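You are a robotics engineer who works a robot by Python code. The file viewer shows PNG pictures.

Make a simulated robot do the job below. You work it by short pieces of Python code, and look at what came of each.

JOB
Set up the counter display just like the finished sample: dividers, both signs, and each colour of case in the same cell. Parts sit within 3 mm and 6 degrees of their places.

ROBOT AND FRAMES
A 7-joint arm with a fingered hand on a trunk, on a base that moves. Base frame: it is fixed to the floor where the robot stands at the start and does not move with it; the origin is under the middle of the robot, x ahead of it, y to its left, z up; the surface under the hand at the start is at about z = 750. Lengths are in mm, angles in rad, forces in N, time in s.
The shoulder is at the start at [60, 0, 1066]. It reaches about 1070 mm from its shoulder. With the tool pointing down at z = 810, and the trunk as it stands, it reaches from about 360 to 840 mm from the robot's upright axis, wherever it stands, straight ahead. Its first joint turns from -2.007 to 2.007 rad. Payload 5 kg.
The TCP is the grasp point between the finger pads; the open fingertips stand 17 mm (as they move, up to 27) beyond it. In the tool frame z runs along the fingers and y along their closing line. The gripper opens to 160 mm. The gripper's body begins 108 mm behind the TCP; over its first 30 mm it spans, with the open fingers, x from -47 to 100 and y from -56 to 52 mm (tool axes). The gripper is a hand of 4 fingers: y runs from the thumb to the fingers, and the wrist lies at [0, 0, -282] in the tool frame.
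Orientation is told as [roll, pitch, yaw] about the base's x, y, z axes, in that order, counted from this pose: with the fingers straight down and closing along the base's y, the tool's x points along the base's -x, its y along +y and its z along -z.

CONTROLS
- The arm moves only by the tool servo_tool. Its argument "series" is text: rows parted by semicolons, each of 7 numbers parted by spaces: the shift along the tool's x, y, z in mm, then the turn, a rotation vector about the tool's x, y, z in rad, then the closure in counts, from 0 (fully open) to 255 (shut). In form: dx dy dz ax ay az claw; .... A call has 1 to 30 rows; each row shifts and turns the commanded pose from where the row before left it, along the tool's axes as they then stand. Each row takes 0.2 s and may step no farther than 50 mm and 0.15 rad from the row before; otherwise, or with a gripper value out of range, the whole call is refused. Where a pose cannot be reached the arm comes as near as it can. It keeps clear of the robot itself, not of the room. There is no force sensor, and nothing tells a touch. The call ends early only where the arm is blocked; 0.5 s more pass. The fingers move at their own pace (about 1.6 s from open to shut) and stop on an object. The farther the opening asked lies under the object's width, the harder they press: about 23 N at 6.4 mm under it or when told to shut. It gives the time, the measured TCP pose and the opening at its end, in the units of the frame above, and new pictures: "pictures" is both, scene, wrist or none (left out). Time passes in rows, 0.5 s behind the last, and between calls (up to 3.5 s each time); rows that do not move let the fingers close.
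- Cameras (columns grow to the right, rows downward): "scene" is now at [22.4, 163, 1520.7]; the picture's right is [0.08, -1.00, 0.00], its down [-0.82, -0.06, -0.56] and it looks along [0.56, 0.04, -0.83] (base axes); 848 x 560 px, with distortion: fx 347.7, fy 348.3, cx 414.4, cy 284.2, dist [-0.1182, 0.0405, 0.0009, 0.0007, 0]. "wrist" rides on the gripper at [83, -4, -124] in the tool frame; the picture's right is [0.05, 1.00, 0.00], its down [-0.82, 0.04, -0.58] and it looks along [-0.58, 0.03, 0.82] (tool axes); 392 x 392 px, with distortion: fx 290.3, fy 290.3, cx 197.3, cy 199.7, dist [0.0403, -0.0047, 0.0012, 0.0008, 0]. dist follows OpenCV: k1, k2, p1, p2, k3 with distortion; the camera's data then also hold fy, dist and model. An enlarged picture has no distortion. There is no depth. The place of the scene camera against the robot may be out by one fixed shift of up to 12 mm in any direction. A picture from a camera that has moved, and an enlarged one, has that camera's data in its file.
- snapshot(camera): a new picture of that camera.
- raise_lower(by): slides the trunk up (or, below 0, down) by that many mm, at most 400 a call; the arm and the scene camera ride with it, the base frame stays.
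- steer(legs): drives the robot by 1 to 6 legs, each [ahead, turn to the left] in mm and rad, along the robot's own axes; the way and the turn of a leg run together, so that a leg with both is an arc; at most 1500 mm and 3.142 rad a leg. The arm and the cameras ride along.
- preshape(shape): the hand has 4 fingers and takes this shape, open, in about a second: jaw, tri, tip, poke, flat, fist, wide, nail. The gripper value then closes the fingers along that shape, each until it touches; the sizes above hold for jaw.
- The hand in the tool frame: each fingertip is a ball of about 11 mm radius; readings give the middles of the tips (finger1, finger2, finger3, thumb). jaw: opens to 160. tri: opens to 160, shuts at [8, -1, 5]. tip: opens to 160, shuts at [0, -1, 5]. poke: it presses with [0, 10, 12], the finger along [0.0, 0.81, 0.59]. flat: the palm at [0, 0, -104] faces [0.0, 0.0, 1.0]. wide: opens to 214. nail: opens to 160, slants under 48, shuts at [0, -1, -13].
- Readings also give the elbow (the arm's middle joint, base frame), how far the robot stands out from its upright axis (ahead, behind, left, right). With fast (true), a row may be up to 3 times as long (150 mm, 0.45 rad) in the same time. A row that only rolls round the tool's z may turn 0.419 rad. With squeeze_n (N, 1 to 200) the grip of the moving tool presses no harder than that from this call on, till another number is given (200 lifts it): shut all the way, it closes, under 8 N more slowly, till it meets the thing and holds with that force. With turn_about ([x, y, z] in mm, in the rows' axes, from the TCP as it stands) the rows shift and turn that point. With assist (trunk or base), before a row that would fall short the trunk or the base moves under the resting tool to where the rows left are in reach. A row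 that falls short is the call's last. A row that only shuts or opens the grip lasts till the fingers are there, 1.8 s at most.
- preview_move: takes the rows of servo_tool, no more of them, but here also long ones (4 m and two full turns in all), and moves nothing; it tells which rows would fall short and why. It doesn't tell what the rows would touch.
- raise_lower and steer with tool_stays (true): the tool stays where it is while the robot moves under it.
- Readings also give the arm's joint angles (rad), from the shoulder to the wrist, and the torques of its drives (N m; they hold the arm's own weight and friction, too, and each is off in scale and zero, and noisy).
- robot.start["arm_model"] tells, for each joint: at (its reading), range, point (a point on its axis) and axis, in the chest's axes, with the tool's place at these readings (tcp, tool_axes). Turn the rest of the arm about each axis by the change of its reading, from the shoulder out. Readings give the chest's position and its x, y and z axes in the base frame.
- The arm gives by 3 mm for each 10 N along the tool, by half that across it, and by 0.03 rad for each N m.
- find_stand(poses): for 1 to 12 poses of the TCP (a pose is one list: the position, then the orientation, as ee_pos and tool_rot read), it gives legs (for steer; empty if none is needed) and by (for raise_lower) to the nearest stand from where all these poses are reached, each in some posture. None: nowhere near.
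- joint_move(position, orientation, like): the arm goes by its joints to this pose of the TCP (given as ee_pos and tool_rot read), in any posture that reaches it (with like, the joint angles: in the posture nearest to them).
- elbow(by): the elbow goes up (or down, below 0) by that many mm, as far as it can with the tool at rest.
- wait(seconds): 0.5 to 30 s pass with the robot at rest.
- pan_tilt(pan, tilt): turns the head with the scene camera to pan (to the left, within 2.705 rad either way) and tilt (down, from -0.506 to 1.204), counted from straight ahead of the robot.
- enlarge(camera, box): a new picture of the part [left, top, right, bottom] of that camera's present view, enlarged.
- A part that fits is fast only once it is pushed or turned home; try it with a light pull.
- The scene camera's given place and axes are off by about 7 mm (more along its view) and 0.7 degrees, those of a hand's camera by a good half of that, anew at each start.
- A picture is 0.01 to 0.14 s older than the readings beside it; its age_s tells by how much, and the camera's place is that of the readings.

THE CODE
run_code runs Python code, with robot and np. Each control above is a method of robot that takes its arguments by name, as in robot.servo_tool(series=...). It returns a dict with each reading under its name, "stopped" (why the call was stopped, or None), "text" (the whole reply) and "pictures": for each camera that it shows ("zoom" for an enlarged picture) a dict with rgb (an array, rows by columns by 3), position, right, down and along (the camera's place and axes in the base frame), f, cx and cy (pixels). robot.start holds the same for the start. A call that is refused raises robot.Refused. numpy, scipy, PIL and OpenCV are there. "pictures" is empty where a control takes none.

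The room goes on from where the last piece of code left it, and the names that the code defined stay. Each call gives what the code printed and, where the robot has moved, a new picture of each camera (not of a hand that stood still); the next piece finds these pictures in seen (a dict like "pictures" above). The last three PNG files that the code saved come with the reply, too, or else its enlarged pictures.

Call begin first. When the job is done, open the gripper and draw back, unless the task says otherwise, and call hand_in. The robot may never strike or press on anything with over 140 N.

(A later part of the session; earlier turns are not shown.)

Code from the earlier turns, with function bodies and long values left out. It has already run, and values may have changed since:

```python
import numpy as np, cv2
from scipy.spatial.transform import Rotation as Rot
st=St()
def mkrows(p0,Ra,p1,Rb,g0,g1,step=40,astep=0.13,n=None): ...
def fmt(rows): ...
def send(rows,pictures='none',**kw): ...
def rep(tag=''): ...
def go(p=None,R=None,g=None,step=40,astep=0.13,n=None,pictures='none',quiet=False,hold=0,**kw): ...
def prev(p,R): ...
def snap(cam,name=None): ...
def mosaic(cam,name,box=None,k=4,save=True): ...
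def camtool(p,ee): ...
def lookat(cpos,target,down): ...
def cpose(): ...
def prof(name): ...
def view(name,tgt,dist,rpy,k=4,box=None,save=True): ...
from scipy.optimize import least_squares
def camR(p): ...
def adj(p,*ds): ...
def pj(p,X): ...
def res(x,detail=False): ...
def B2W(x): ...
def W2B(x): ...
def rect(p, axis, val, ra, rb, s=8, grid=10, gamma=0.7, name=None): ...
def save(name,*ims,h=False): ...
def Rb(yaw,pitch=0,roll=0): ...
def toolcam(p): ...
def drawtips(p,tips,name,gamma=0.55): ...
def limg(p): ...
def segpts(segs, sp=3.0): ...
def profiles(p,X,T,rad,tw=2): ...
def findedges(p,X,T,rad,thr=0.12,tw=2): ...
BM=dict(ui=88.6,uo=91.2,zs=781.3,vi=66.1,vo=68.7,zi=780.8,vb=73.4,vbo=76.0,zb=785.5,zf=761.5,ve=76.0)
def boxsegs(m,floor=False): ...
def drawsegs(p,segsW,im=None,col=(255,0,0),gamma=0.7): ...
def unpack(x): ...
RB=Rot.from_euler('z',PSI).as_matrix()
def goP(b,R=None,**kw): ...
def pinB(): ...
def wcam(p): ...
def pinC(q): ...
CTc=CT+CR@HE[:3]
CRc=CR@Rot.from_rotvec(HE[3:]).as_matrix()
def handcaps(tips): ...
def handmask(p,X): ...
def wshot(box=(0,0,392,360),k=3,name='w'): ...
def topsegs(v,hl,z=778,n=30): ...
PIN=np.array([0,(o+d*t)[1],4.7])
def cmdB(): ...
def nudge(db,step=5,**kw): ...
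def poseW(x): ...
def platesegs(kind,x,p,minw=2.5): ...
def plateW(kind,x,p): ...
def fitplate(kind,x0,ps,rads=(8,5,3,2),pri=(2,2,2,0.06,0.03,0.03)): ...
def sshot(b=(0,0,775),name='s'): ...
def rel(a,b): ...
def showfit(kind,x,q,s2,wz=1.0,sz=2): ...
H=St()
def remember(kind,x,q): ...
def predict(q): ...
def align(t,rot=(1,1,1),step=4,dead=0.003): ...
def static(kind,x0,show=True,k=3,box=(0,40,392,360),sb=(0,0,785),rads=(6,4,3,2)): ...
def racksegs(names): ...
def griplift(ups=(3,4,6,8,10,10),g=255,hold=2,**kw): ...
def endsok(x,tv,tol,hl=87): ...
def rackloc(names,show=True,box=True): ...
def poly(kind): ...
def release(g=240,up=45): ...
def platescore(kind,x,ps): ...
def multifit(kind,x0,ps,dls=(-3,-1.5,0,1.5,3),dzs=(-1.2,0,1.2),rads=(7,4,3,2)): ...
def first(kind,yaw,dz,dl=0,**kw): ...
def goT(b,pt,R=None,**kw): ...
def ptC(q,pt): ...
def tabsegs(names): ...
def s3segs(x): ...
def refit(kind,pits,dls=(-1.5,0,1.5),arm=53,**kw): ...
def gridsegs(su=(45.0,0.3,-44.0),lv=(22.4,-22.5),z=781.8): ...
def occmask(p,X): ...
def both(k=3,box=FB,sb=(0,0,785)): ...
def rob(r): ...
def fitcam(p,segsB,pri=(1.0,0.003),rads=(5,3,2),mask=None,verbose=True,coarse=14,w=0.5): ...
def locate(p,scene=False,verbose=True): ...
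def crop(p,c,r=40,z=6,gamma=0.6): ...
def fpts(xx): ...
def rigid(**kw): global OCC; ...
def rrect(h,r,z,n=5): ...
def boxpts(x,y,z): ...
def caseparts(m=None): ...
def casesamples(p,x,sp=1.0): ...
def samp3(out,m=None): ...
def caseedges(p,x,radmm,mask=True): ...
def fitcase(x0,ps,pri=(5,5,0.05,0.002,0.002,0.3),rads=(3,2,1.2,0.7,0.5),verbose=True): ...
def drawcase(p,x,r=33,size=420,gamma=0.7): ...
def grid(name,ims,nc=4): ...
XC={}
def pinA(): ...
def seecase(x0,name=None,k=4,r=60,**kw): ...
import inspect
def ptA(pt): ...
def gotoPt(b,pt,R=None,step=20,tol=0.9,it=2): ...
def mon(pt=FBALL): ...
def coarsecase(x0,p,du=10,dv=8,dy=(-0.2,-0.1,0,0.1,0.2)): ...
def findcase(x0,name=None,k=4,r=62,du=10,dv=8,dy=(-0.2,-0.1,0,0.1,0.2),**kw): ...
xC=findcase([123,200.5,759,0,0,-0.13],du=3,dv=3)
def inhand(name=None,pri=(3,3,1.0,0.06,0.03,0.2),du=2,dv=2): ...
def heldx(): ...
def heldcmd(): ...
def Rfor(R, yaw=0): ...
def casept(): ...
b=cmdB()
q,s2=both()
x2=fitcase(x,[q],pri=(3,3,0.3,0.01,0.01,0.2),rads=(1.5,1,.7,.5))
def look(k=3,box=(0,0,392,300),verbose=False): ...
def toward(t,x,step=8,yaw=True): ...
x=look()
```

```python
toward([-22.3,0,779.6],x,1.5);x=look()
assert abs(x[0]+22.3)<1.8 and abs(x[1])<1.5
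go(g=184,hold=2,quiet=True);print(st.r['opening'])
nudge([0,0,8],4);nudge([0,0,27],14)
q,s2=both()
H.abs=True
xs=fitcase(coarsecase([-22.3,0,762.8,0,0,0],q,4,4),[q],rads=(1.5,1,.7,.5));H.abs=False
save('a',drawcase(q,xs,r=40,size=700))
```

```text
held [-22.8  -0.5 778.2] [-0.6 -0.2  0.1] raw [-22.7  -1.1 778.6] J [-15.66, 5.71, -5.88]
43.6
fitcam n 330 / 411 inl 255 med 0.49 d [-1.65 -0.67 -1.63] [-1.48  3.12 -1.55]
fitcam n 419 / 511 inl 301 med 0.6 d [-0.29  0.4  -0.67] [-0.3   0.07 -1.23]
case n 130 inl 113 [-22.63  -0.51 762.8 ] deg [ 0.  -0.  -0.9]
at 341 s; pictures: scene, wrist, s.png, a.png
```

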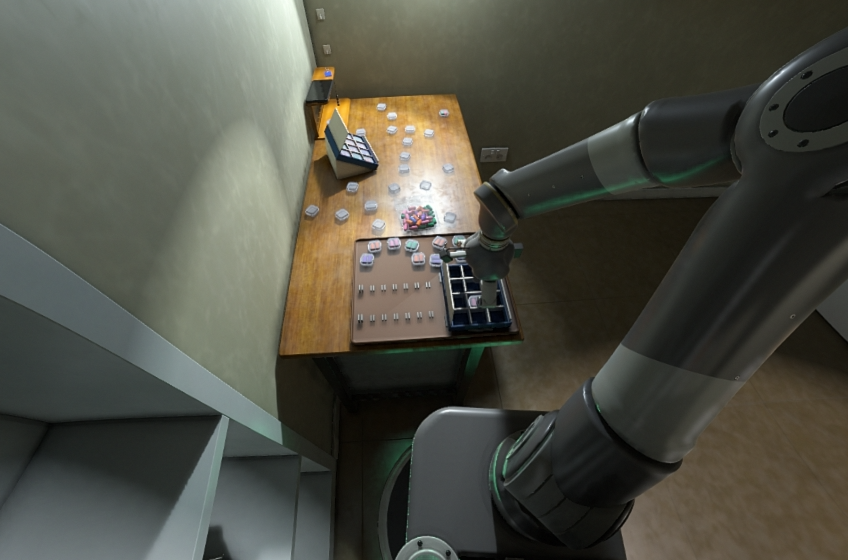

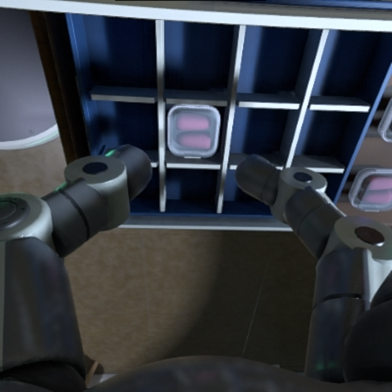

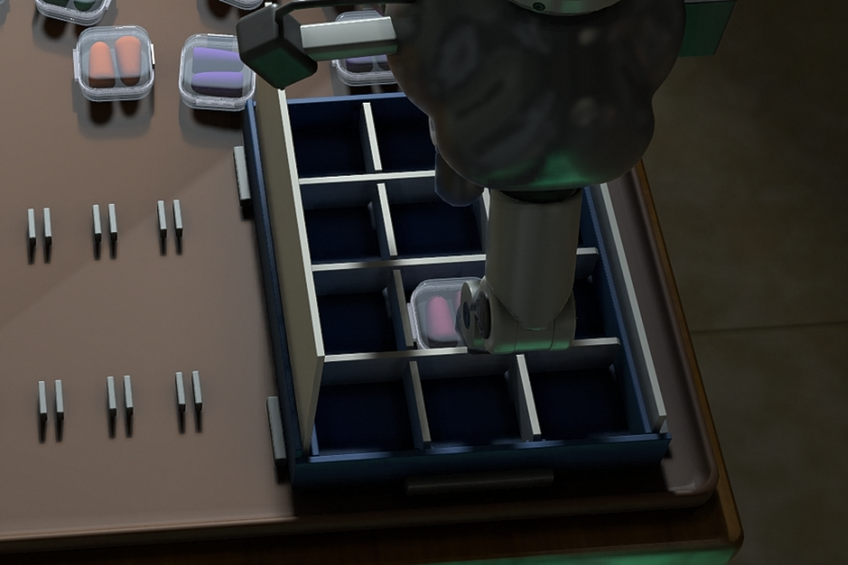

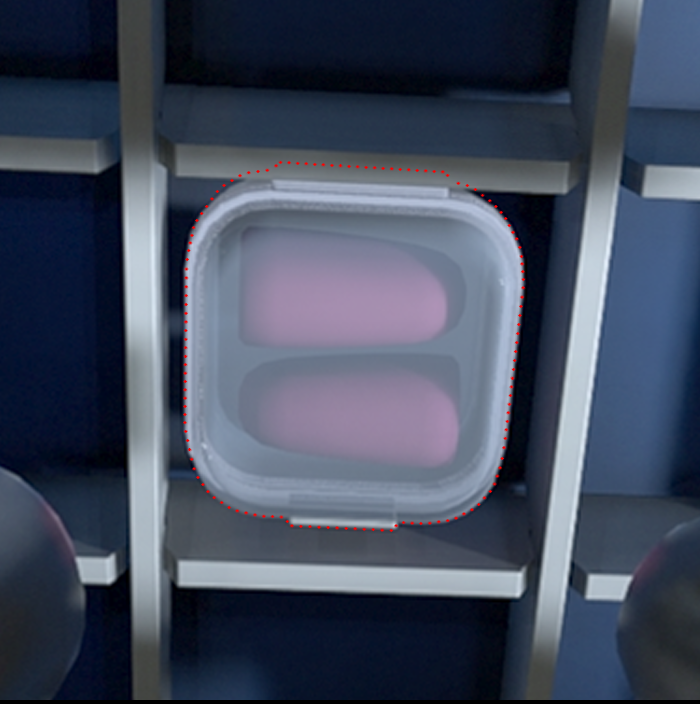

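```python
PLACED={'C':xs};XC.pop('C')
def tipsfor(op,idle=(124,-14.5)):
    return np.array([[30,idle[0],idle[1]],[0,op/2+11,6.4],[-30,idle[0],idle[1]],[0,-op/2-12.3,3.8]])
def realcaps(tips):
    f1,f2,f3,th=[np.array(t,float) for t in tips];C=[]
    a=th+[0,-12,-21];b=np.array([0,-56+(th[1]+15)*0.55,-52]);C+=[('th',th,a,12.5),('thk',a,a,16.5),('th2',a,b,15),('thb',b,b,20),('th3',b,np.array([0,-45,-110.]),18)]
    for nm,f in (('i1',f1),('f',f2),('i3',f3)):
        if f[1]>90: a=f+[0,-13,-20];b=f+[0,-40,-54];r0=11.8
        else: a=f+[0,20,-17.5];b=np.array([f[0],52+(f[1]-14)*0.55,-53]);r0=10.8
        C+=[(nm,f,a,r0),(nm+'k',a,a,13),(nm+'2',a,b,11.5),(nm+'b',b,b,14),(nm+'3',b,np.array([f[0],40,-115.]),13)]
    C+=[('palm',np.array([0,-10,-150.]),np.array([0,10,-150.]),52),('cam',np.array([60,-4,-130.]),np.array([90,-4,-130.]),22)]
    return C
def linepts(a,b,sp=1.5):
    a=np.array(a,float);b=np.array(b,float);return np.linspace(a,b,int(np.linalg.norm(b-a)/sp)+2)
def casecloud(x):
    c=np.array(x[:3]);R=Rot.from_euler('xyz',x[3:]).as_matrix();P=[]
    for h,r,z in ((17.55,8.5,9.6),(16.7,7.6,14.9),(15.6,6.5,16.2),(10,3,16.2),(5,2,16.2)):
        q=np.array(rrect(h,r,z));P+=[linepts(a,b,2) for a,b in zip(q,np.roll(q,-1,0))]
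    return np.vstack(P)@R.T+c
def staticcloud():
    D={}
    D['rim']=np.vstack([linepts((u,-88,768),(u,304,768)) for u in (211,214,217)]+[linepts((-100,v,768),(217,v,768)) for v in (-88,-91,-94,298,301,304)])
    D['box']=np.vstack([linepts((u,-76,782.2),(u,76,782.2)) for u in (-91,-88.5,88.5,91)]+[linepts((-91,v,786.9),(91,v,786.9)) for v in (73.3,75.9)]+[linepts((-88,v,781.8),(88,v,781.8)) for v in (-67,-22.5,22.5,67)]+[linepts((u,-66,781.8),(u,66,781.8)) for u in (-44.5,0,45)]+[linepts((98,-25,768),(98,33,768))])
    D['header']=np.vstack([linepts((-85.4,v,z),(85.4,v,z)) for v in (69.3,72) for z in np.arange(857,786,-5.)])
    D['sign']=linepts((-85.8,-71,792.4),(85.4,-71,792.4))
    D['bag']=np.vstack([linepts((232,v,777),(340,v,777),4) for v in np.arange(90,171,4.)])
    D['tabs']=np.vstack([linepts((36,v,766),(52,v,766)) for v in np.arange(110,291,3.)])
    return D
STAT=staticcloud()
def clear(b,R,tips,skip=(),verbose=False,only=None):
    D=dict(STAT);D.update({k:casecloud(x) for k,x in XC.items()});Rl=RB.T@R;res={}
    for k,P_ in D.items():
        if k in skip or (only and k not in only): continue
        Q=(P_-np.array(b))@Rl+PIN;best=(1e9,None)
        for nm,a,c,r in realcaps(tips):
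            d=c-a;t=np.clip((Q-a)@d/max(d@d,1e-9),0,1);m=(np.linalg.norm(Q-a-t[:,None]*d,axis=1)-r).min()
            if m<best[0]: best=(round(m,1),nm)
        res[k]=best
    if verbose: print({k:v for k,v in res.items() if v[0]<12})
    return min(res.items(),key=lambda kv:kv[1][0])
def minz(b,R,tips,skip=(),m=0.5):
    for z in np.arange(773,800,0.5):
        if clear([b[0],b[1],z],R,tips,skip)[1][0]>=m: return z
    return 800
def over(b,R,g=None):
    c=cmdB()
    if c[2]<900: goP([c[0],c[1],902],step=30,quiet=True)
    goP(np.array([b[0],b[1],902]),R,step=40,quiet=True,g=g)
    goP(np.array(b)-H.aerr,step=30,quiet=True)
# clearance for the back row with the lean
for uu,yw,pt in ((67.1,-np.pi/2,0.14),(22.3,-np.pi/2,0.0),(22.3,-np.pi/2,0.21),(-22.3,np.pi/2,-0.21),(-67.1,np.pi/2,-0.14)):
    print(uu,pt,end=' ');clear([uu,44.4,793],Rb(yw,pt,0.04),tipsfor(36,(118.5,-9.5)),verbose=True,only=('header',))
for uu,yw,pt in ((-67.1,-np.pi/2,0),(-67.1,-np.pi/2,-0.1),(-22.3,-np.pi/2,-0.1)):
    print(uu,pt,end=' ');clear([uu,-44.4,793],Rb(yw,pt,0.04),tipsfor(36,(118.5,-9.5)),verbose=True,only=('sign','box'))
RD=Rb(-np.pi/2+0.09,-0.14,0.04)
over([178,197,815],RD,g=172)
for k in 'DBEA': XC[k]=findcase(XC[k],'c'+k if k in 'DE' else None,du=3,dv=3)
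```

```text
67.1 0.14 {'header': (np.float64(11.2), 'thk')}
22.3 0.0 {'header': (np.float64(0.5), 'i1b')}
22.3 0.21 {'header': (np.float64(6.1), 'i1b')}
-22.3 -0.21 {'header': (np.float64(6.1), 'i3b')}
-67.1 -0.14 {'header': (np.float64(11.2), 'thk')}
-67.1 0 {'box': (np.float64(-0.0), 'th'), 'sign': (np.float64(8.0), 'i3')}
-67.1 -0.1 {'box': (np.float64(-0.0), 'th'), 'sign': (np.float64(10.7), 'i3')}
-22.3 -0.1 {'box': (np.float64(1.3), 'th')}
case n 136 inl 110 [189.99 197.34 759.01] deg [  0.   0. 185.]
case n 114 inl 110 [183.73 252.09 759.01] deg [ 0.  -0.   4.9]
case n 119 inl 115 [178.36 147.18 759.01] deg [  0.    0.  157.4]
case n 37 inl 36 [138.38 273.15 759.01] deg [ 0.  -0.  -7.9]
at 345 s; pictures: scene, wrist, cD.png, cE.png
```

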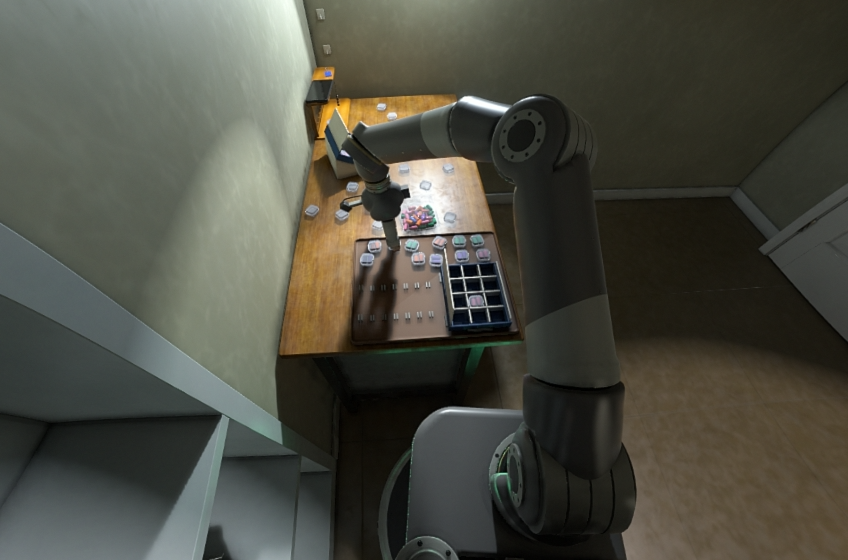

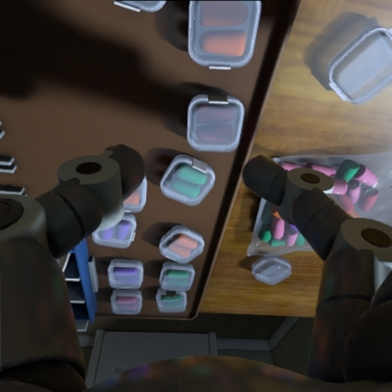

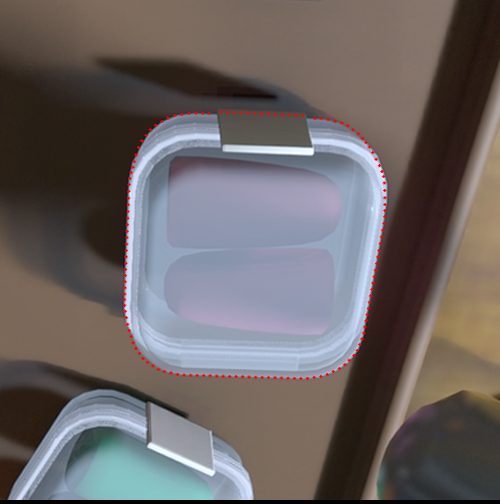

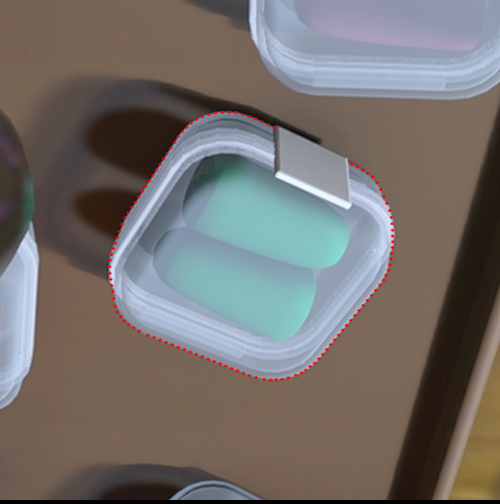

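```python
p=wshot((150,0,392,300),3)
im=(255*(p['rgb']/255.)**0.7).astype(np.uint8).copy()
for (u,z,col) in ((210,759,(255,0,0)),(211,768,(0,255,0)),(217,768,(0,255,255))):
    for w in pj(p,np.array([B2W(a) for a in linepts((u,100,z),(u,260,z),5)])): cv2.circle(im,tuple(w.astype(int)),1,col,-1)
save('a',im)
def plane(p,uv,z):
    f=lambda b:pj(p,B2W([b[0],b[1],z]))[0]-np.array(uv)
    return least_squares(f,[250,150]).x
w=wcam(snap('wrist'))
for uv in ((362,62),(271,270),(276,158),(250,254),(392,165)): print(uv,plane(w,uv,764).round())
s=sshot((230,150,760))
r1=rect(s,'z',768,(190,330),(-100,320),3,'r') if False else None
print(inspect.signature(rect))
```

```text
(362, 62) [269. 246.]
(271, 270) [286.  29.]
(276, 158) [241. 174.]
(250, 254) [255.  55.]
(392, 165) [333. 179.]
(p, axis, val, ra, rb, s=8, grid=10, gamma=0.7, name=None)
at 345 s; pictures: a.png, s.png
```

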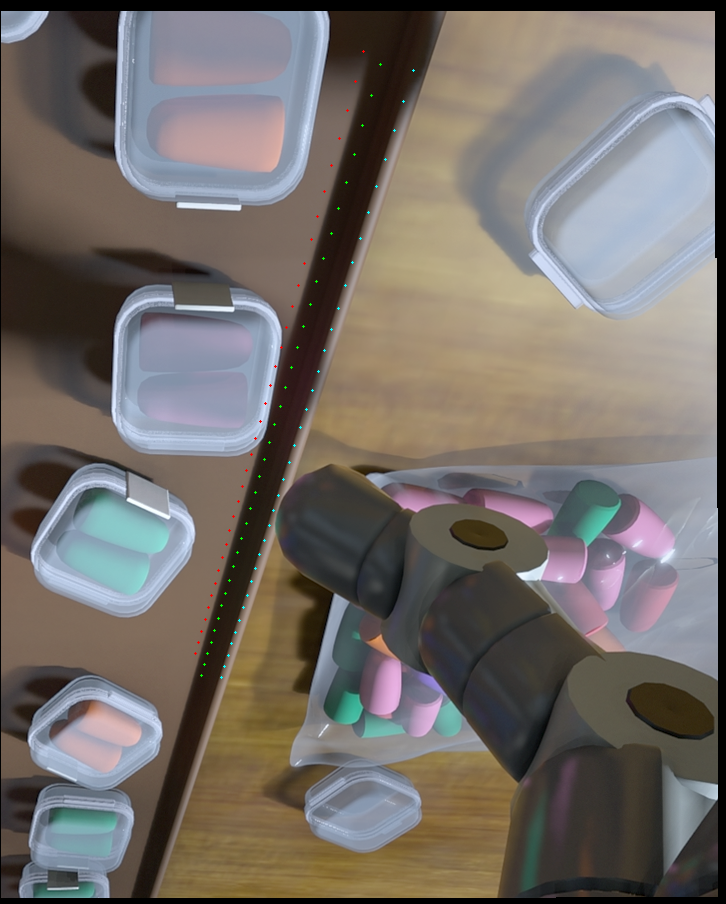

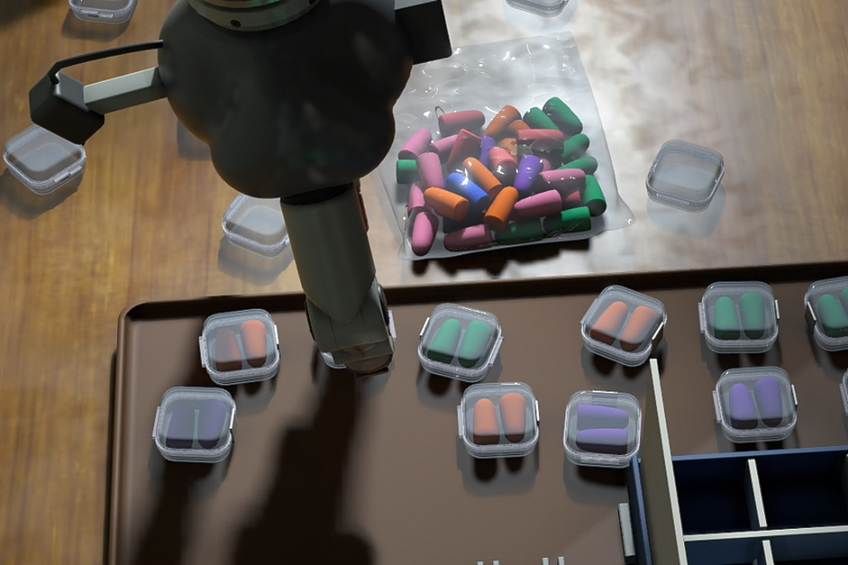

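```python
STAT['rim']=np.vstack([linepts((u,-88,z),(u,304,z)) for u,z in ((213,762),(215,766),(217,768),(219,768))]+[linepts((-100,v,768),(217,v,768)) for v in (-88,-91,-94,298,301,304)])
STAT['bag']=np.vstack([linepts((245,v,770),(345,v,770),4) for v in np.arange(70,176,4.)]+[linepts((258,v,782),(320,v,782),4) for v in np.arange(85,156,4.)])
STAT['e1']=casecloud([269,246,756.5,0,0,0.7]);STAT['e2']=casecloud([286,29,756.5,0,0,0.5])
def ex(x,R):
    # unit vector (box frame) from thumb to finger, level
    e=RB.T@R[:,1];e[2]=0;return e/np.linalg.norm(e)
def scoop(k,R,path,off=0,step=2.5,dry=False):
    # path: (distance of the finger ball from the case middle along the pinch line, z)
    x=XC[k];e=ex(x,R);n=np.array([-e[1],e[0],0]);tips=np.array(st.r['fingertips']);fb=tips[1]
    pts=[np.array([x[0],x[1],0])+s*e+off*n+[0,0,z] for s,z in path]
    for P_ in pts:
        print(P_.round(1),end=' ');clear(P_+RB.T@R@(PIN-fb),R,tips,skip=(k,),verbose=True)
    if dry: return
    gotoPt(pts[0]+[0,0,9],fb,R,step=12,it=1,tol=1.5)
    a=gotoPt(pts[0],fb,step=3,it=1,tol=1.0)
    for P0,P1 in zip(pts,pts[1:]):
        nudge(P1-P0,step);mon(fb)
    x0=x.copy();x0[:2]+=(path[-1][0]-26.5)*e[:2]
    XC[k]=findcase(x0,'c1',du=9,dv=6,dy=(-.3,-.2,-.1,0,.1,.2,.3))
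RD=Rb(-np.pi/2+np.radians(5),-0.1,0.05)
scoop('D',RD,[(28.5,780.8),(22,780),(16,777),(9,775)])
```

```text
[218.4 200.  780.8] {'rim': (np.float64(2.0), 'f')}
[211.9 199.4 780. ] {'rim': (np.float64(2.2), 'f')}
[205.9 198.8 777. ] {'rim': (np.float64(3.4), 'f')}
[198.9 198.2 775. ] {'rim': (np.float64(6.8), 'f')}
at [218.  200.2 790.3] aerr [ 1.5  1.3 -1.2]
at [218.6 200.5 779.8] aerr [ 1.8  1.8 -2.2]
cmd [210.4 198.1 781.2] act [211.4 202.  778. ] [1.2, -26.68, 8.57, -7.2] [-0.4, 35.8, 6.0] 51.0
cmd [204.4 197.5 778.2] act [207.2 198.5 776.2] [0.7, -26.13, 8.62, -7.42] [-0.4, 35.8, 6.0] 51.3
cmd [197.4 196.9 776.2] act [199.7 198.5 775.7] [1.28, -25.59, 8.55, -6.15] [-0.4, 35.8, 6.0] 51.3
case n 87 inl 58 [174.13 197.55 758.99] deg [  0.   0. 186.]
at 350 s; pictures: scene, wrist, c1.png
```

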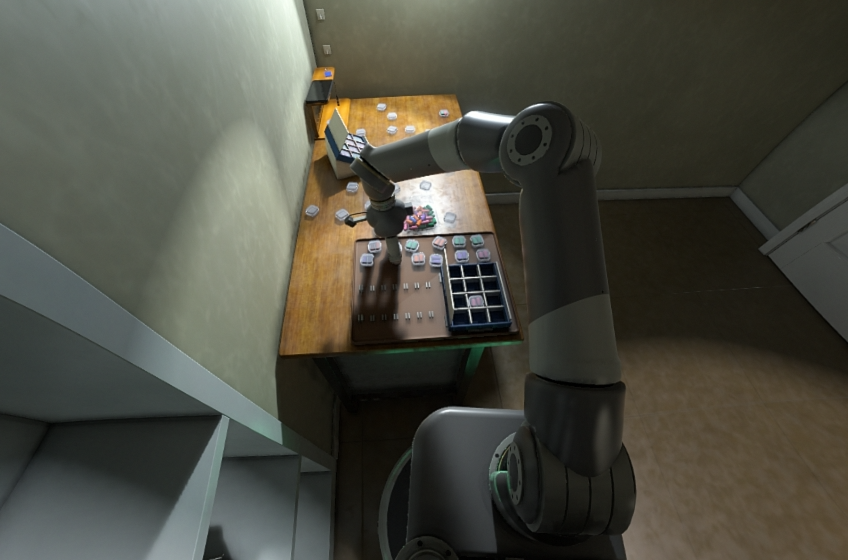

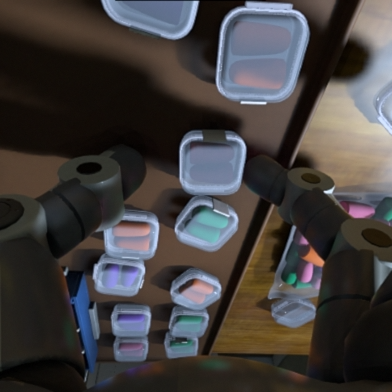

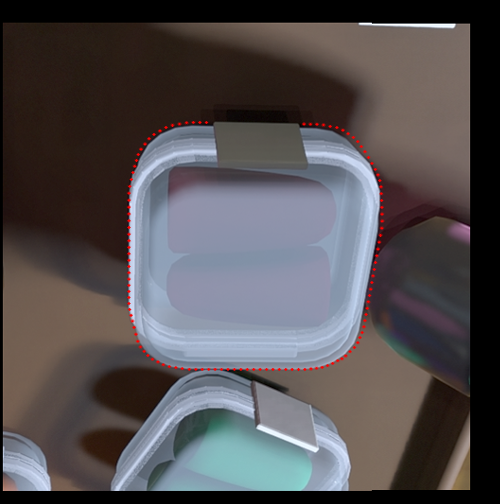

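```python
def handyaw(R):
    e=ex(None,R);return np.arctan2(e[1],e[0])     # direction of the finger side
def matchyaw(R,x):
    d=(x[5]-handyaw(R)+np.pi/4)%(np.pi/2)-np.pi/4
    return Rot.from_rotvec([0,0,d]).as_matrix()@R
def grab(k,R=None,z=773,bias=-1.0,first=777,g0=186,lift=True):
    R=matchyaw(st.R if R is None else R,XC[k]);e=ex(None,R);c=np.r_[XC[k][:2],0]
    print('clear',end=' ');clear(c+bias*e+[0,0,z],R,tipsfor(42,(118.5,-9.5)),skip=(k,),verbose=True)
    op=st.r['opening'];goP(c+min(bias,-(op-42)/2)*e+[0,0,first]-H.aerr,R,step=8,quiet=True)
    if st.g!=g0:
        p1=B2W(c+bias*e+[0,0,first]-H.aerr)-R@PIN
        send(mkrows(st.p,st.R,p1,R,st.g,g0,n=2)+[[0]*6+[g0]]);st.p=p1;st.g=g0
    for i in range(3):
        x=findcase(XC[k],du=3,dv=3,dy=(-.05,0,.05),verbose=False);a=pinC(H.cp)[0];zz=(a[2]+pinB()[2])/2
        d=np.r_[(x[:2]+bias*e[:2]-a[:2]),z-zz];print('case',x[:2].round(1),np.degrees(x[5]).round(1),'inl',H.inl,'d',d.round(1),st.r['joint torques'][1:4]);XC[k]=x
        if i>0 and abs(d@e)<2.2 and np.linalg.norm(d[:2]-(d@e)*e[:2])<1.2 and abs(d[2])<0.9: break
        if i<2: nudge(d,2.5)
    H.aerr=pinA()-cmdB()
    go(g=230,hold=3,quiet=True,squeeze_n=1.5);print('open',st.r['opening'],st.r['fingertips'])
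    x=findcase(XC[k],du=3,dv=3,dy=(-.05,0,.05));remember(k,x,H.cp);XC[k]=x;print('pinch rel',(pinC(H.cp)[0]-x[:3]).round(1));im0=drawcase(H.cp,x,r=34,size=450)
    if lift:
        griplift((2,3,5,8,10),g=230,hold=0)
        x2=inhand(pri=(3,3,0.5,0.01,0.01,0.2));save('c1',im0,drawcase(H.cp,predict(H.cp),r=34,size=450),h=450)
        dd=x2-predict(H.cp);print('slip',dd[:3].round(1),np.degrees(dd[5]).round(1));H.x2=x2
grab('D')
```

```text
clear {'rim': (np.float64(1.3), 'f'), 'e1': (np.float64(5.5), 'i1')}
case [172.3 196.1] 185.6 inl 106 d [ 0.9 -1.4 -4.2] [-27.09, 8.67, -6.56]
case [173.7 197. ] 185.6 inl 83 d [ 0.6  0.4 -1.2] [-25.73, 7.29, -6.62]
case [173.2 197.1] 185.6 inl 107 d [-0.  -0.1 -0.9] [-23.77, 6.17, -6.75]
open 30.6 [[29.8, 120.5, -11.9], [-0.2, 22.8, 5.7], [-29.7, 118.9, -10.8], [-0.2, -32.1, 4.1]]
case n 89 inl 86 [168.94 196.87 758.93] deg [ -0.1   0.  186.2]
pinch rel [ 2.6  0.4 15.6]
 t 356.5 pos [640.3 275.8 804.6] rpy [0.051, -0.1, -1.346] open 30.4 err [-0.25  1.15 -1.78] aerr [ 0. -1. -4.]
[[29.8, 120.5, -11.9], [-0.4, 24.3, 5.5], [-31.1, 117.5, -10.4], [0.7, -30.9, 4.1]]
case n 74 inl 69 [169.52 195.55 785.28] deg [  -0.1    0.5 -173.8]
pred [168.8 195.6 785.6] [   0.     0.6 -173.8]
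slip [ 0.7 -0.1 -0.3] 0.1
at 356 s; pictures: scene, wrist, c1.png
```

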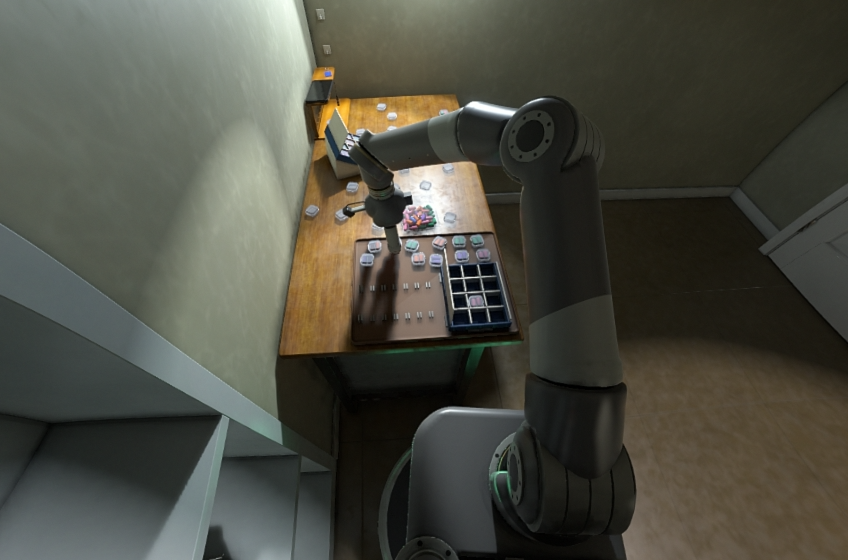

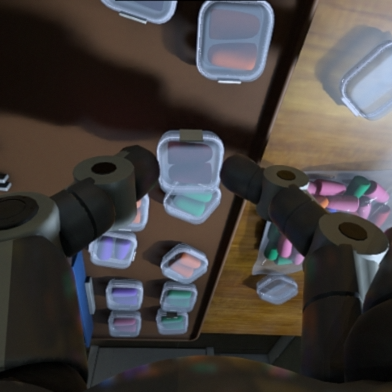

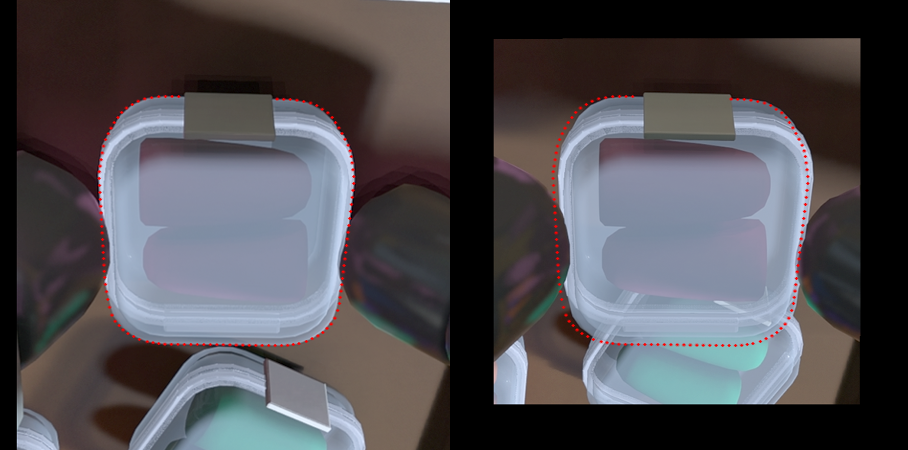

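```python
def setdown(k,b,R=None,g=184):
    R=st.R if R is None else R
    x=heldx();goT(np.array([b[0],b[1],max(x[2],786)])-H.aerr,casept(),R,step=15,quiet=True)
    x=heldx();nudge([0,0,765-x[2]],8);x=heldx();nudge([0,0,759.8-x[2]],2.5);x=heldx();print('down',x[:3].round(1),st.r['joint torques'][1:4])
    go(g=g,hold=2,quiet=True);nudge([0,0,5],3)
    x[2:5]=[759,0,0];XC[k]=findcase(x,du=4,dv=4)
setdown('D',(125,200))
grab('D',Rb(-np.pi/2+np.radians(6),-0.1,0.025),z=773.2)
```

```text
down [125.9 199.9 761.6] [-25.04, 8.52, -6.53]
case n 120 inl 113 [126.35 199.28 759.  ] deg [   0.    -0.  -174.5]
clear {'e1': (np.float64(6.4), 'i1')}
case [126.8 200.9] -174.4 inl 112 d [-0.3  0.3 -2.3] [-25.32, 8.38, -6.53]
case [125.9 200.8] -174.5 inl 112 d [-0.2  0.2 -0.6] [-23.59, 8.41, -6.64]
open 31.9 [[29.7, 118.5, -9.9], [-0.4, 24.4, 6.0], [-29.3, 117.8, -8.7], [-0.8, -30.3, 4.3]]
case n 92 inl 85 [124.59 200.86 759.01] deg [  -0.    -0.  -175.2]
pinch rel [ 0.8 -0.3 15.3]
 t 366.8 pos [594.9 273.9 803.5] rpy [0.026, -0.095, -1.353] open 31.9 err [ 1.75  2.26 -3.77] aerr [ 5.  0. -5.]
[[29.7, 118.5, -9.9], [-0.4, 24.4, 6.0], [-29.3, 117.8, -8.7], [-0.8, -30.3, 4.3]]
case n 90 inl 84 [125.33 199.99 784.41] deg [   0.     0.2 -175.3]
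pred [125.5 199.9 784.3] [   0.     0.1 -175.2]
slip [-0.2  0.1  0.1] -0.1
at 367 s; pictures: scene, wrist, c1.png
```

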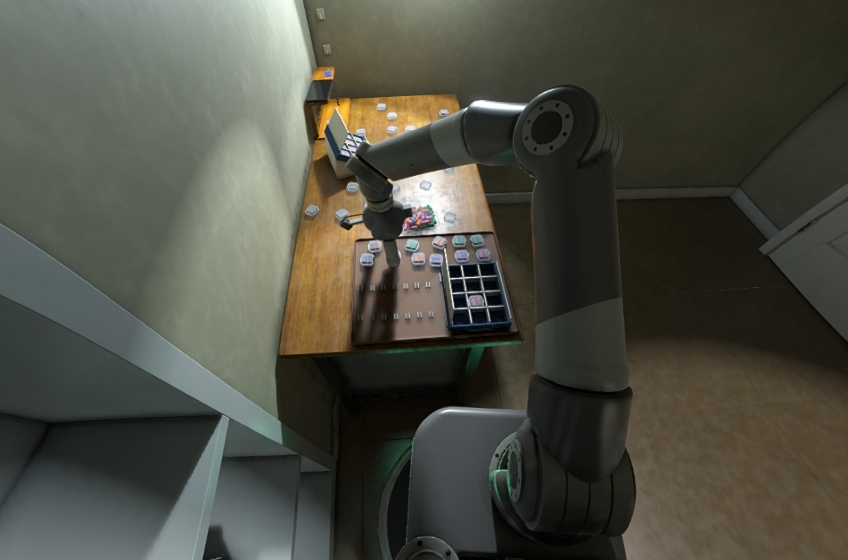

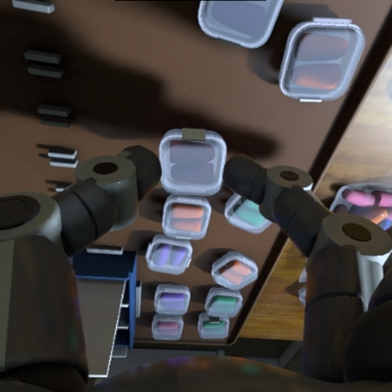

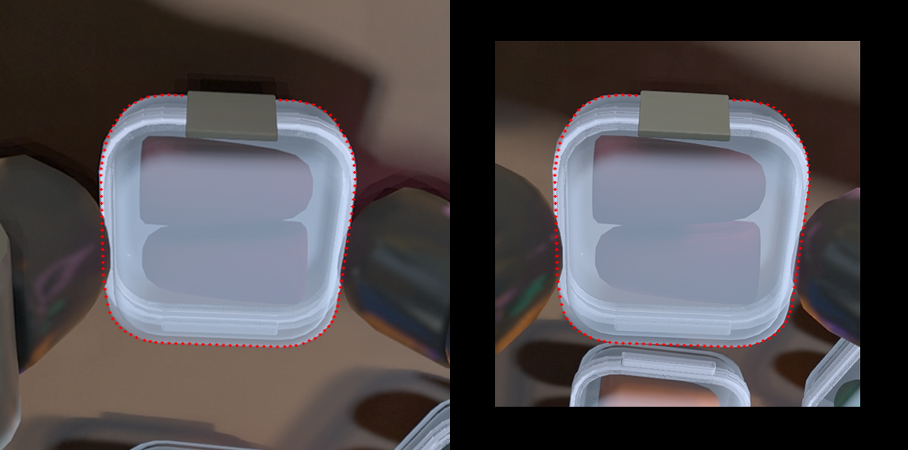

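```python
def turn(ang,b=None,n=None):
    # turn about the upright through the pinch, in pieces
    k=int(np.ceil(abs(ang)/1.0));b0=cmdB();b=b0 if b is None else np.array(b,float);R0_=st.R.copy();rows=[];p=st.p;R=st.R
    N=int(np.ceil(abs(ang)/0.125))
    for i in range(1,N+1):
        R1=Rot.from_rotvec([0,0,ang*i/N]).as_matrix()@R0_;p1=B2W(b0+(b-b0)*i/N)-R1@PIN
        rows+=mkrows(p,R,p1,R1,st.g,st.g,n=1);p,R=p1,R1
    pv=robot.preview_move(series=fmt(rows[:30]));print(pv['text'][:200])
    send(rows);st.p=p;st.R=R;rep();print(st.r['joint angles'],st.r["joints allow a turn about the tool's z of"])
nudge([0,0,12],8)
turn((0-heldcmd()[5])%(2*np.pi),[95,205,815])
x2=inhand('c1',pri=(3,3,0.5,0.01,0.01,0.2));print(x2-predict(H.cp))
```

```text
every row is in reach
fingertips at the last pose, as now bent (base frame): [[451.0, 230.0, 827.0], [539.0, 273.0, 813.0], [443.0, 289.0, 833.0], [593.0, 281.0, 813.0]]
 t 373.0 pos [564.7 277.1 818.3] rpy [0.02, -0.106, 1.701] open 31.9 err [ 1.47  3.03 -1.37] aerr [ 7. -4. -5.]
[0.323, 1.054, 1.157, 1.71, -1.33, 1.25, -2.491] [6.283, -0.524]
case n 90 inl 89 [ 97.59 207.43 799.28] deg [ 0.3 -0.2 -0.3]
pred [ 97.4 207.3 799.4] [ 0.6 -0.3 -0.4]
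[ 0.18  0.08 -0.17 -0.    0.    0.  ]
at 373 s; pictures: scene, wrist, c1.png
```

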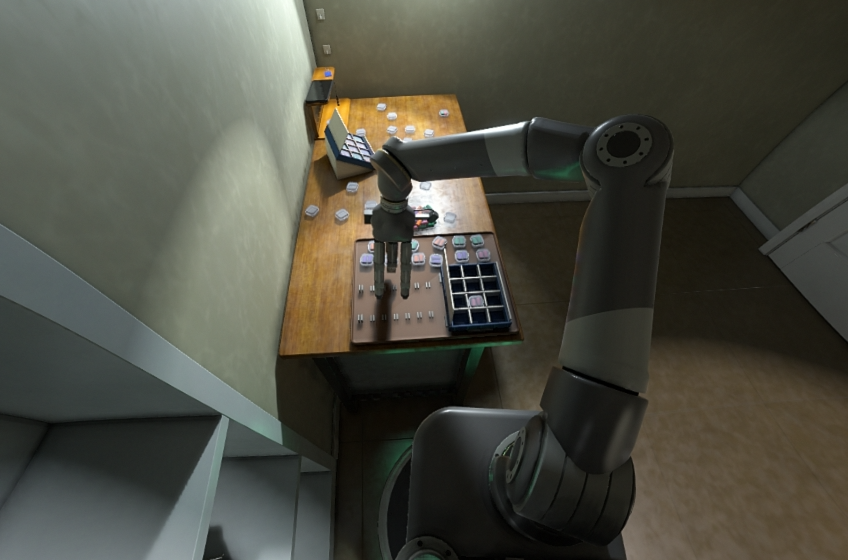

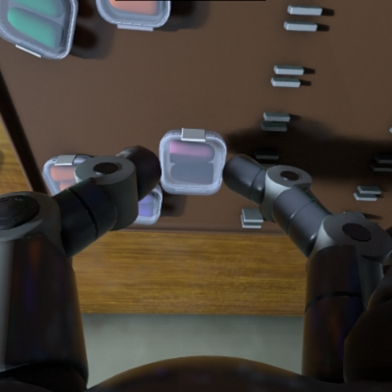

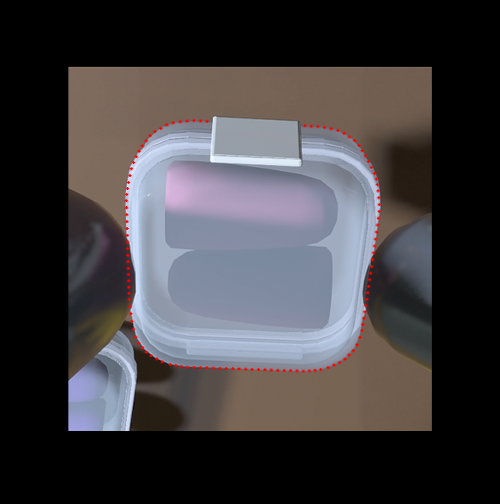

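```python
def pathrows(pts,R,step=30):
    rows=[];p=st.p;Rr=st.R
    for b in pts:
        p1=B2W(b)-R@casept();rows+=mkrows(p,Rr,p1,R,st.g,st.g,step=step);p,Rr=p1,R
    return rows
def carry(u,v,R=None,z=812,dry=False):
    R=Rfor(st.R) if R is None else R;c=heldcmd()
    pts=[[c[0],c[1],888],[u,v,888],np.array([u,v,z])-H.aerr*[0.5,0.5,1]]
    pv=robot.preview_move(series=fmt(pathrows(pts+[[u,v,778]],R,step=200)));print(pv['text'][:110])
    assert 'every row is in reach' in pv['text']
    if dry: return
    send(pathrows(pts,R));st.p=B2W(pts[-1])-R@casept();st.R=R;print(st.r['joint angles'],st.r["joints allow a turn about the tool's z of"])
carry(-67.1,32)
q,s2=both();x=predict(q);print(x[:3],np.degrees(x[3:]))
save('a',drawcase(q,x,r=80,size=700))
```

```text
every row is in reach
fingertips at the last pose, as now bent (base frame): [[311.0, 38.0, 805.0], [399.0, 82
[1.009, 0.857, 1.386, 2.33, -1.292, 1.077, -2.513] [6.283, -0.524]
fitcam n 203 / 480 inl 169 med 0.35 d [-0.87 -0.22  0.89] [-1.07  3.08 -1.57]
fitcam n 263 / 511 inl 193 med 0.68 d [-0.1   0.42 -0.44] [-0.19  0.05 -0.98]
[-67.95  32.72 810.57] [ 0.23  0.07 -0.07]
at 376 s; pictures: scene, wrist, s.png, a.png
```

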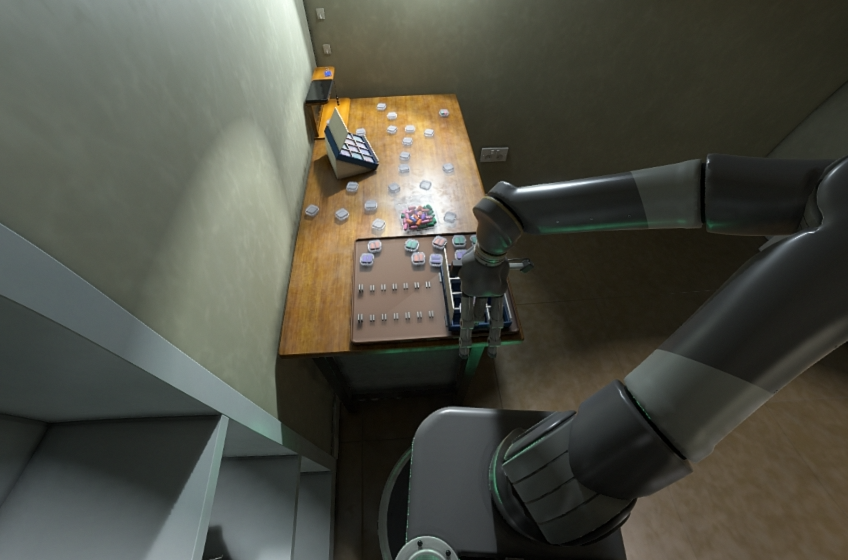

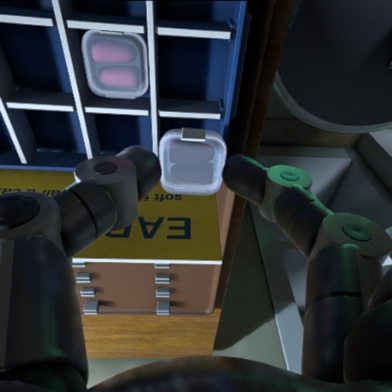

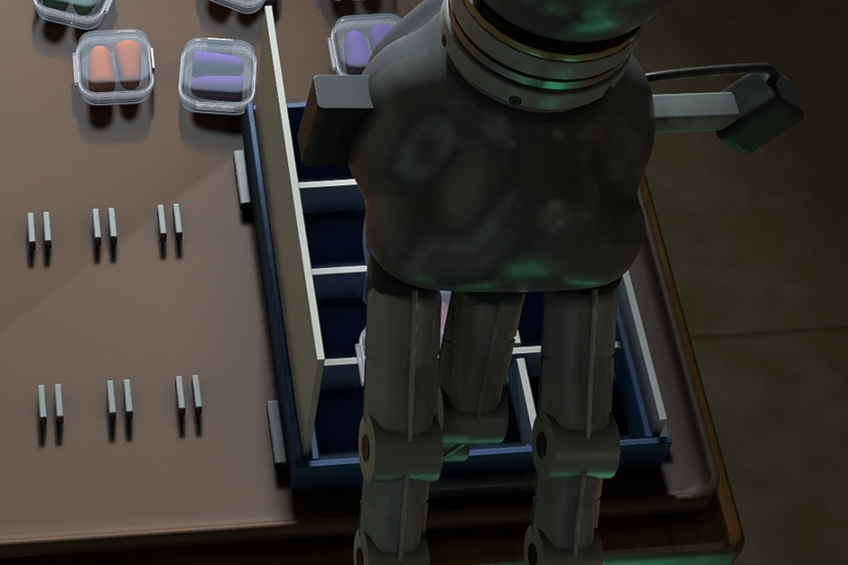

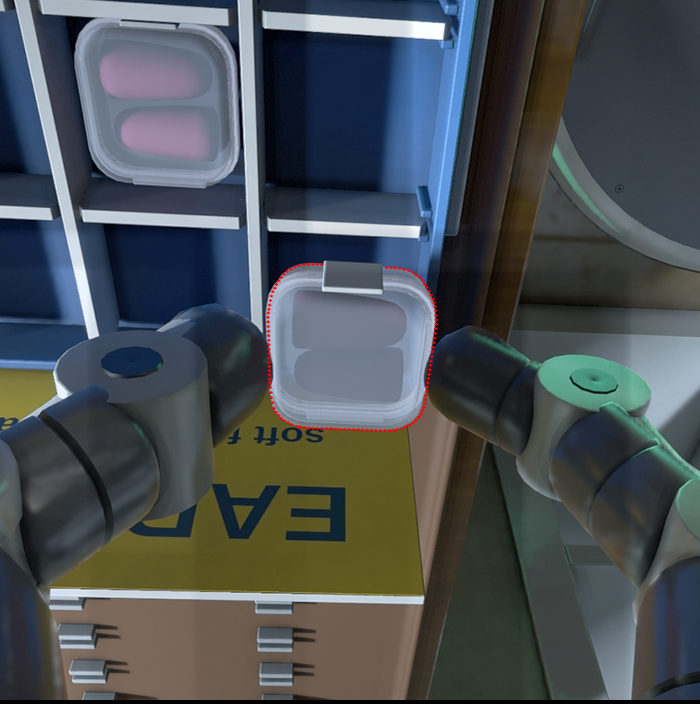

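```python
print(BM)
def lower(u,v,zs=(792,784),zrel=779.3,name='a'):
    x=look()
    for z in zs:
        toward([u,v,z],x,6 if x[2]-z>9 else 3);x=look()
    for i in range(2):
        if max(abs(x[0]-u),abs(x[1]-v))>1.1 or abs(x[5])>0.03: toward([u,v,x[2]],x,2);x=look()
    toward([u,v,zrel],x,1.6,yaw=False);x=look()
    x2=fitcase(x,[H.q2],pri=(3,3,0.3,0.01,0.01,0.2),rads=(1.5,1,.7,.5))
    if name: save(name,drawcase(H.q2,x,r=55,size=600))
    return x
x=lower(-67.2,44.7)
```

```text
{'ui': 88.45, 'uo': 90.95, 'zs': 782.2, 'vi': 66.25, 'vo': 68.75, 'zi': 780.8, 'vb': 73.3, 'vbo': 75.9, 'zb': 786.9, 'zf': 762.5, 've': 76.0}
held [-68.   32.7 810.6] [ 0.2  0.1 -0.1] raw [-68.3  32.1 811.3] J [-13.42, 9.34, -4.12]
held [-67.   45.4 791.9] [ 0.1  0.  -0.1] raw [-67.6  45.5 792.8] J [-14.58, 9.68, -3.76]
held [-67.9  43.4 783.5] [ 0.1  0.1 -0.1] raw [-66.8  44.  782.5] J [-13.77, 9.98, -4.05]
held [-66.5  45.5 784.7] [ 0.1  0.1 -0.1] raw [-66.5  45.3 785.6] J [-14.37, 9.57, -3.77]
held [-66.9  45.5 779.2] [ 0.2  0.1 -0.1] raw [-66.   46.  779.6] J [-14.22, 9.69, -3.56]
case n 91 inl 85 [-66.63  45.26 779.24] deg [ 0.2  0.2 -0.2]
at 380 s; pictures: scene, wrist, a.png
```

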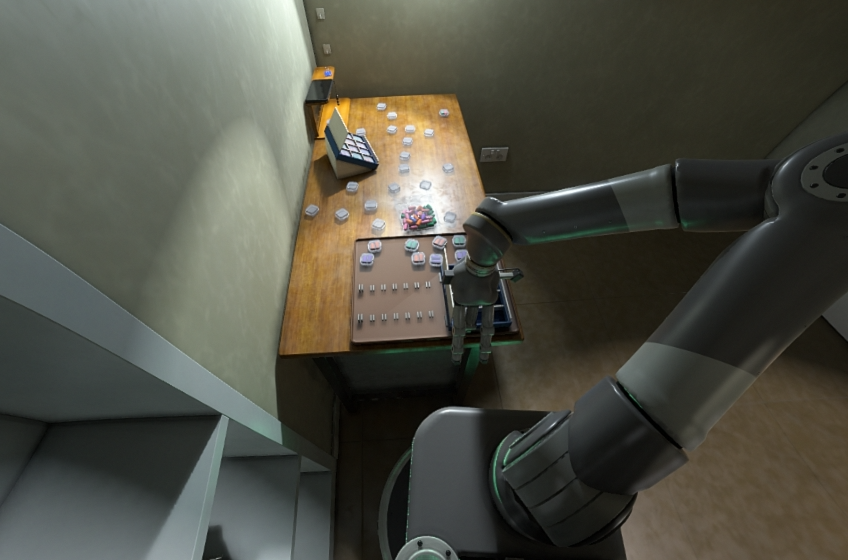

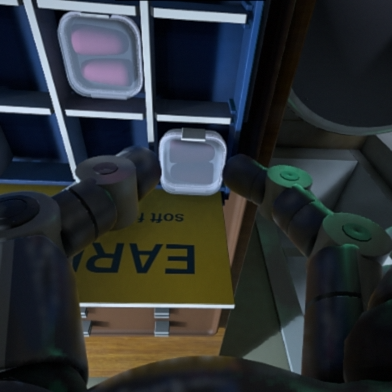

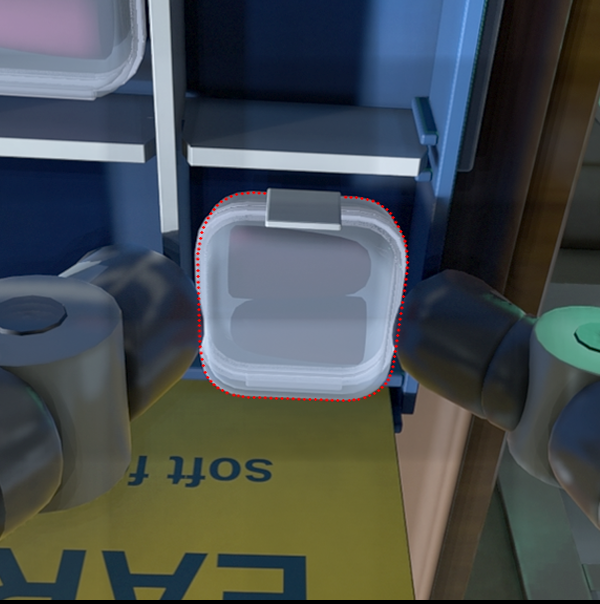

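```python
def cellmask(p,X):
    return occmask(p,X)
def drop(k,u,v,back=0,up=32):
    go(g=184,hold=2,quiet=True);print('open',st.r['opening'])
    nudge([0,0,7],3.5);nudge([0,back,up-7],13)
    q,s2=both()
    H.abs=True
    xs=fitcase(coarsecase([u,v,762.8,0,0,0],q,4,3),[q],rads=(1.5,1,.7,.5));H.abs=False
    save('a',drawcase(q,xs,r=40,size=600));PLACED[k]=xs;XC.pop(k,None)
drop('D',-67.2,44.8,back=-10)
```

```text
open 43.4
fitcam n 232 / 488 inl 160 med 0.61 d [-0.95 -0.06  0.67] [ 0.56  3.78 -0.47]
fitcam n 273 / 511 inl 194 med 0.67 d [-0.09  0.44 -0.49] [-0.18  0.03 -0.93]
case n 110 inl 97 [-66.58  44.48 762.8 ] deg [-0.  -0.  -0.2]
at 383 s; pictures: scene, wrist, s.png, a.png
```

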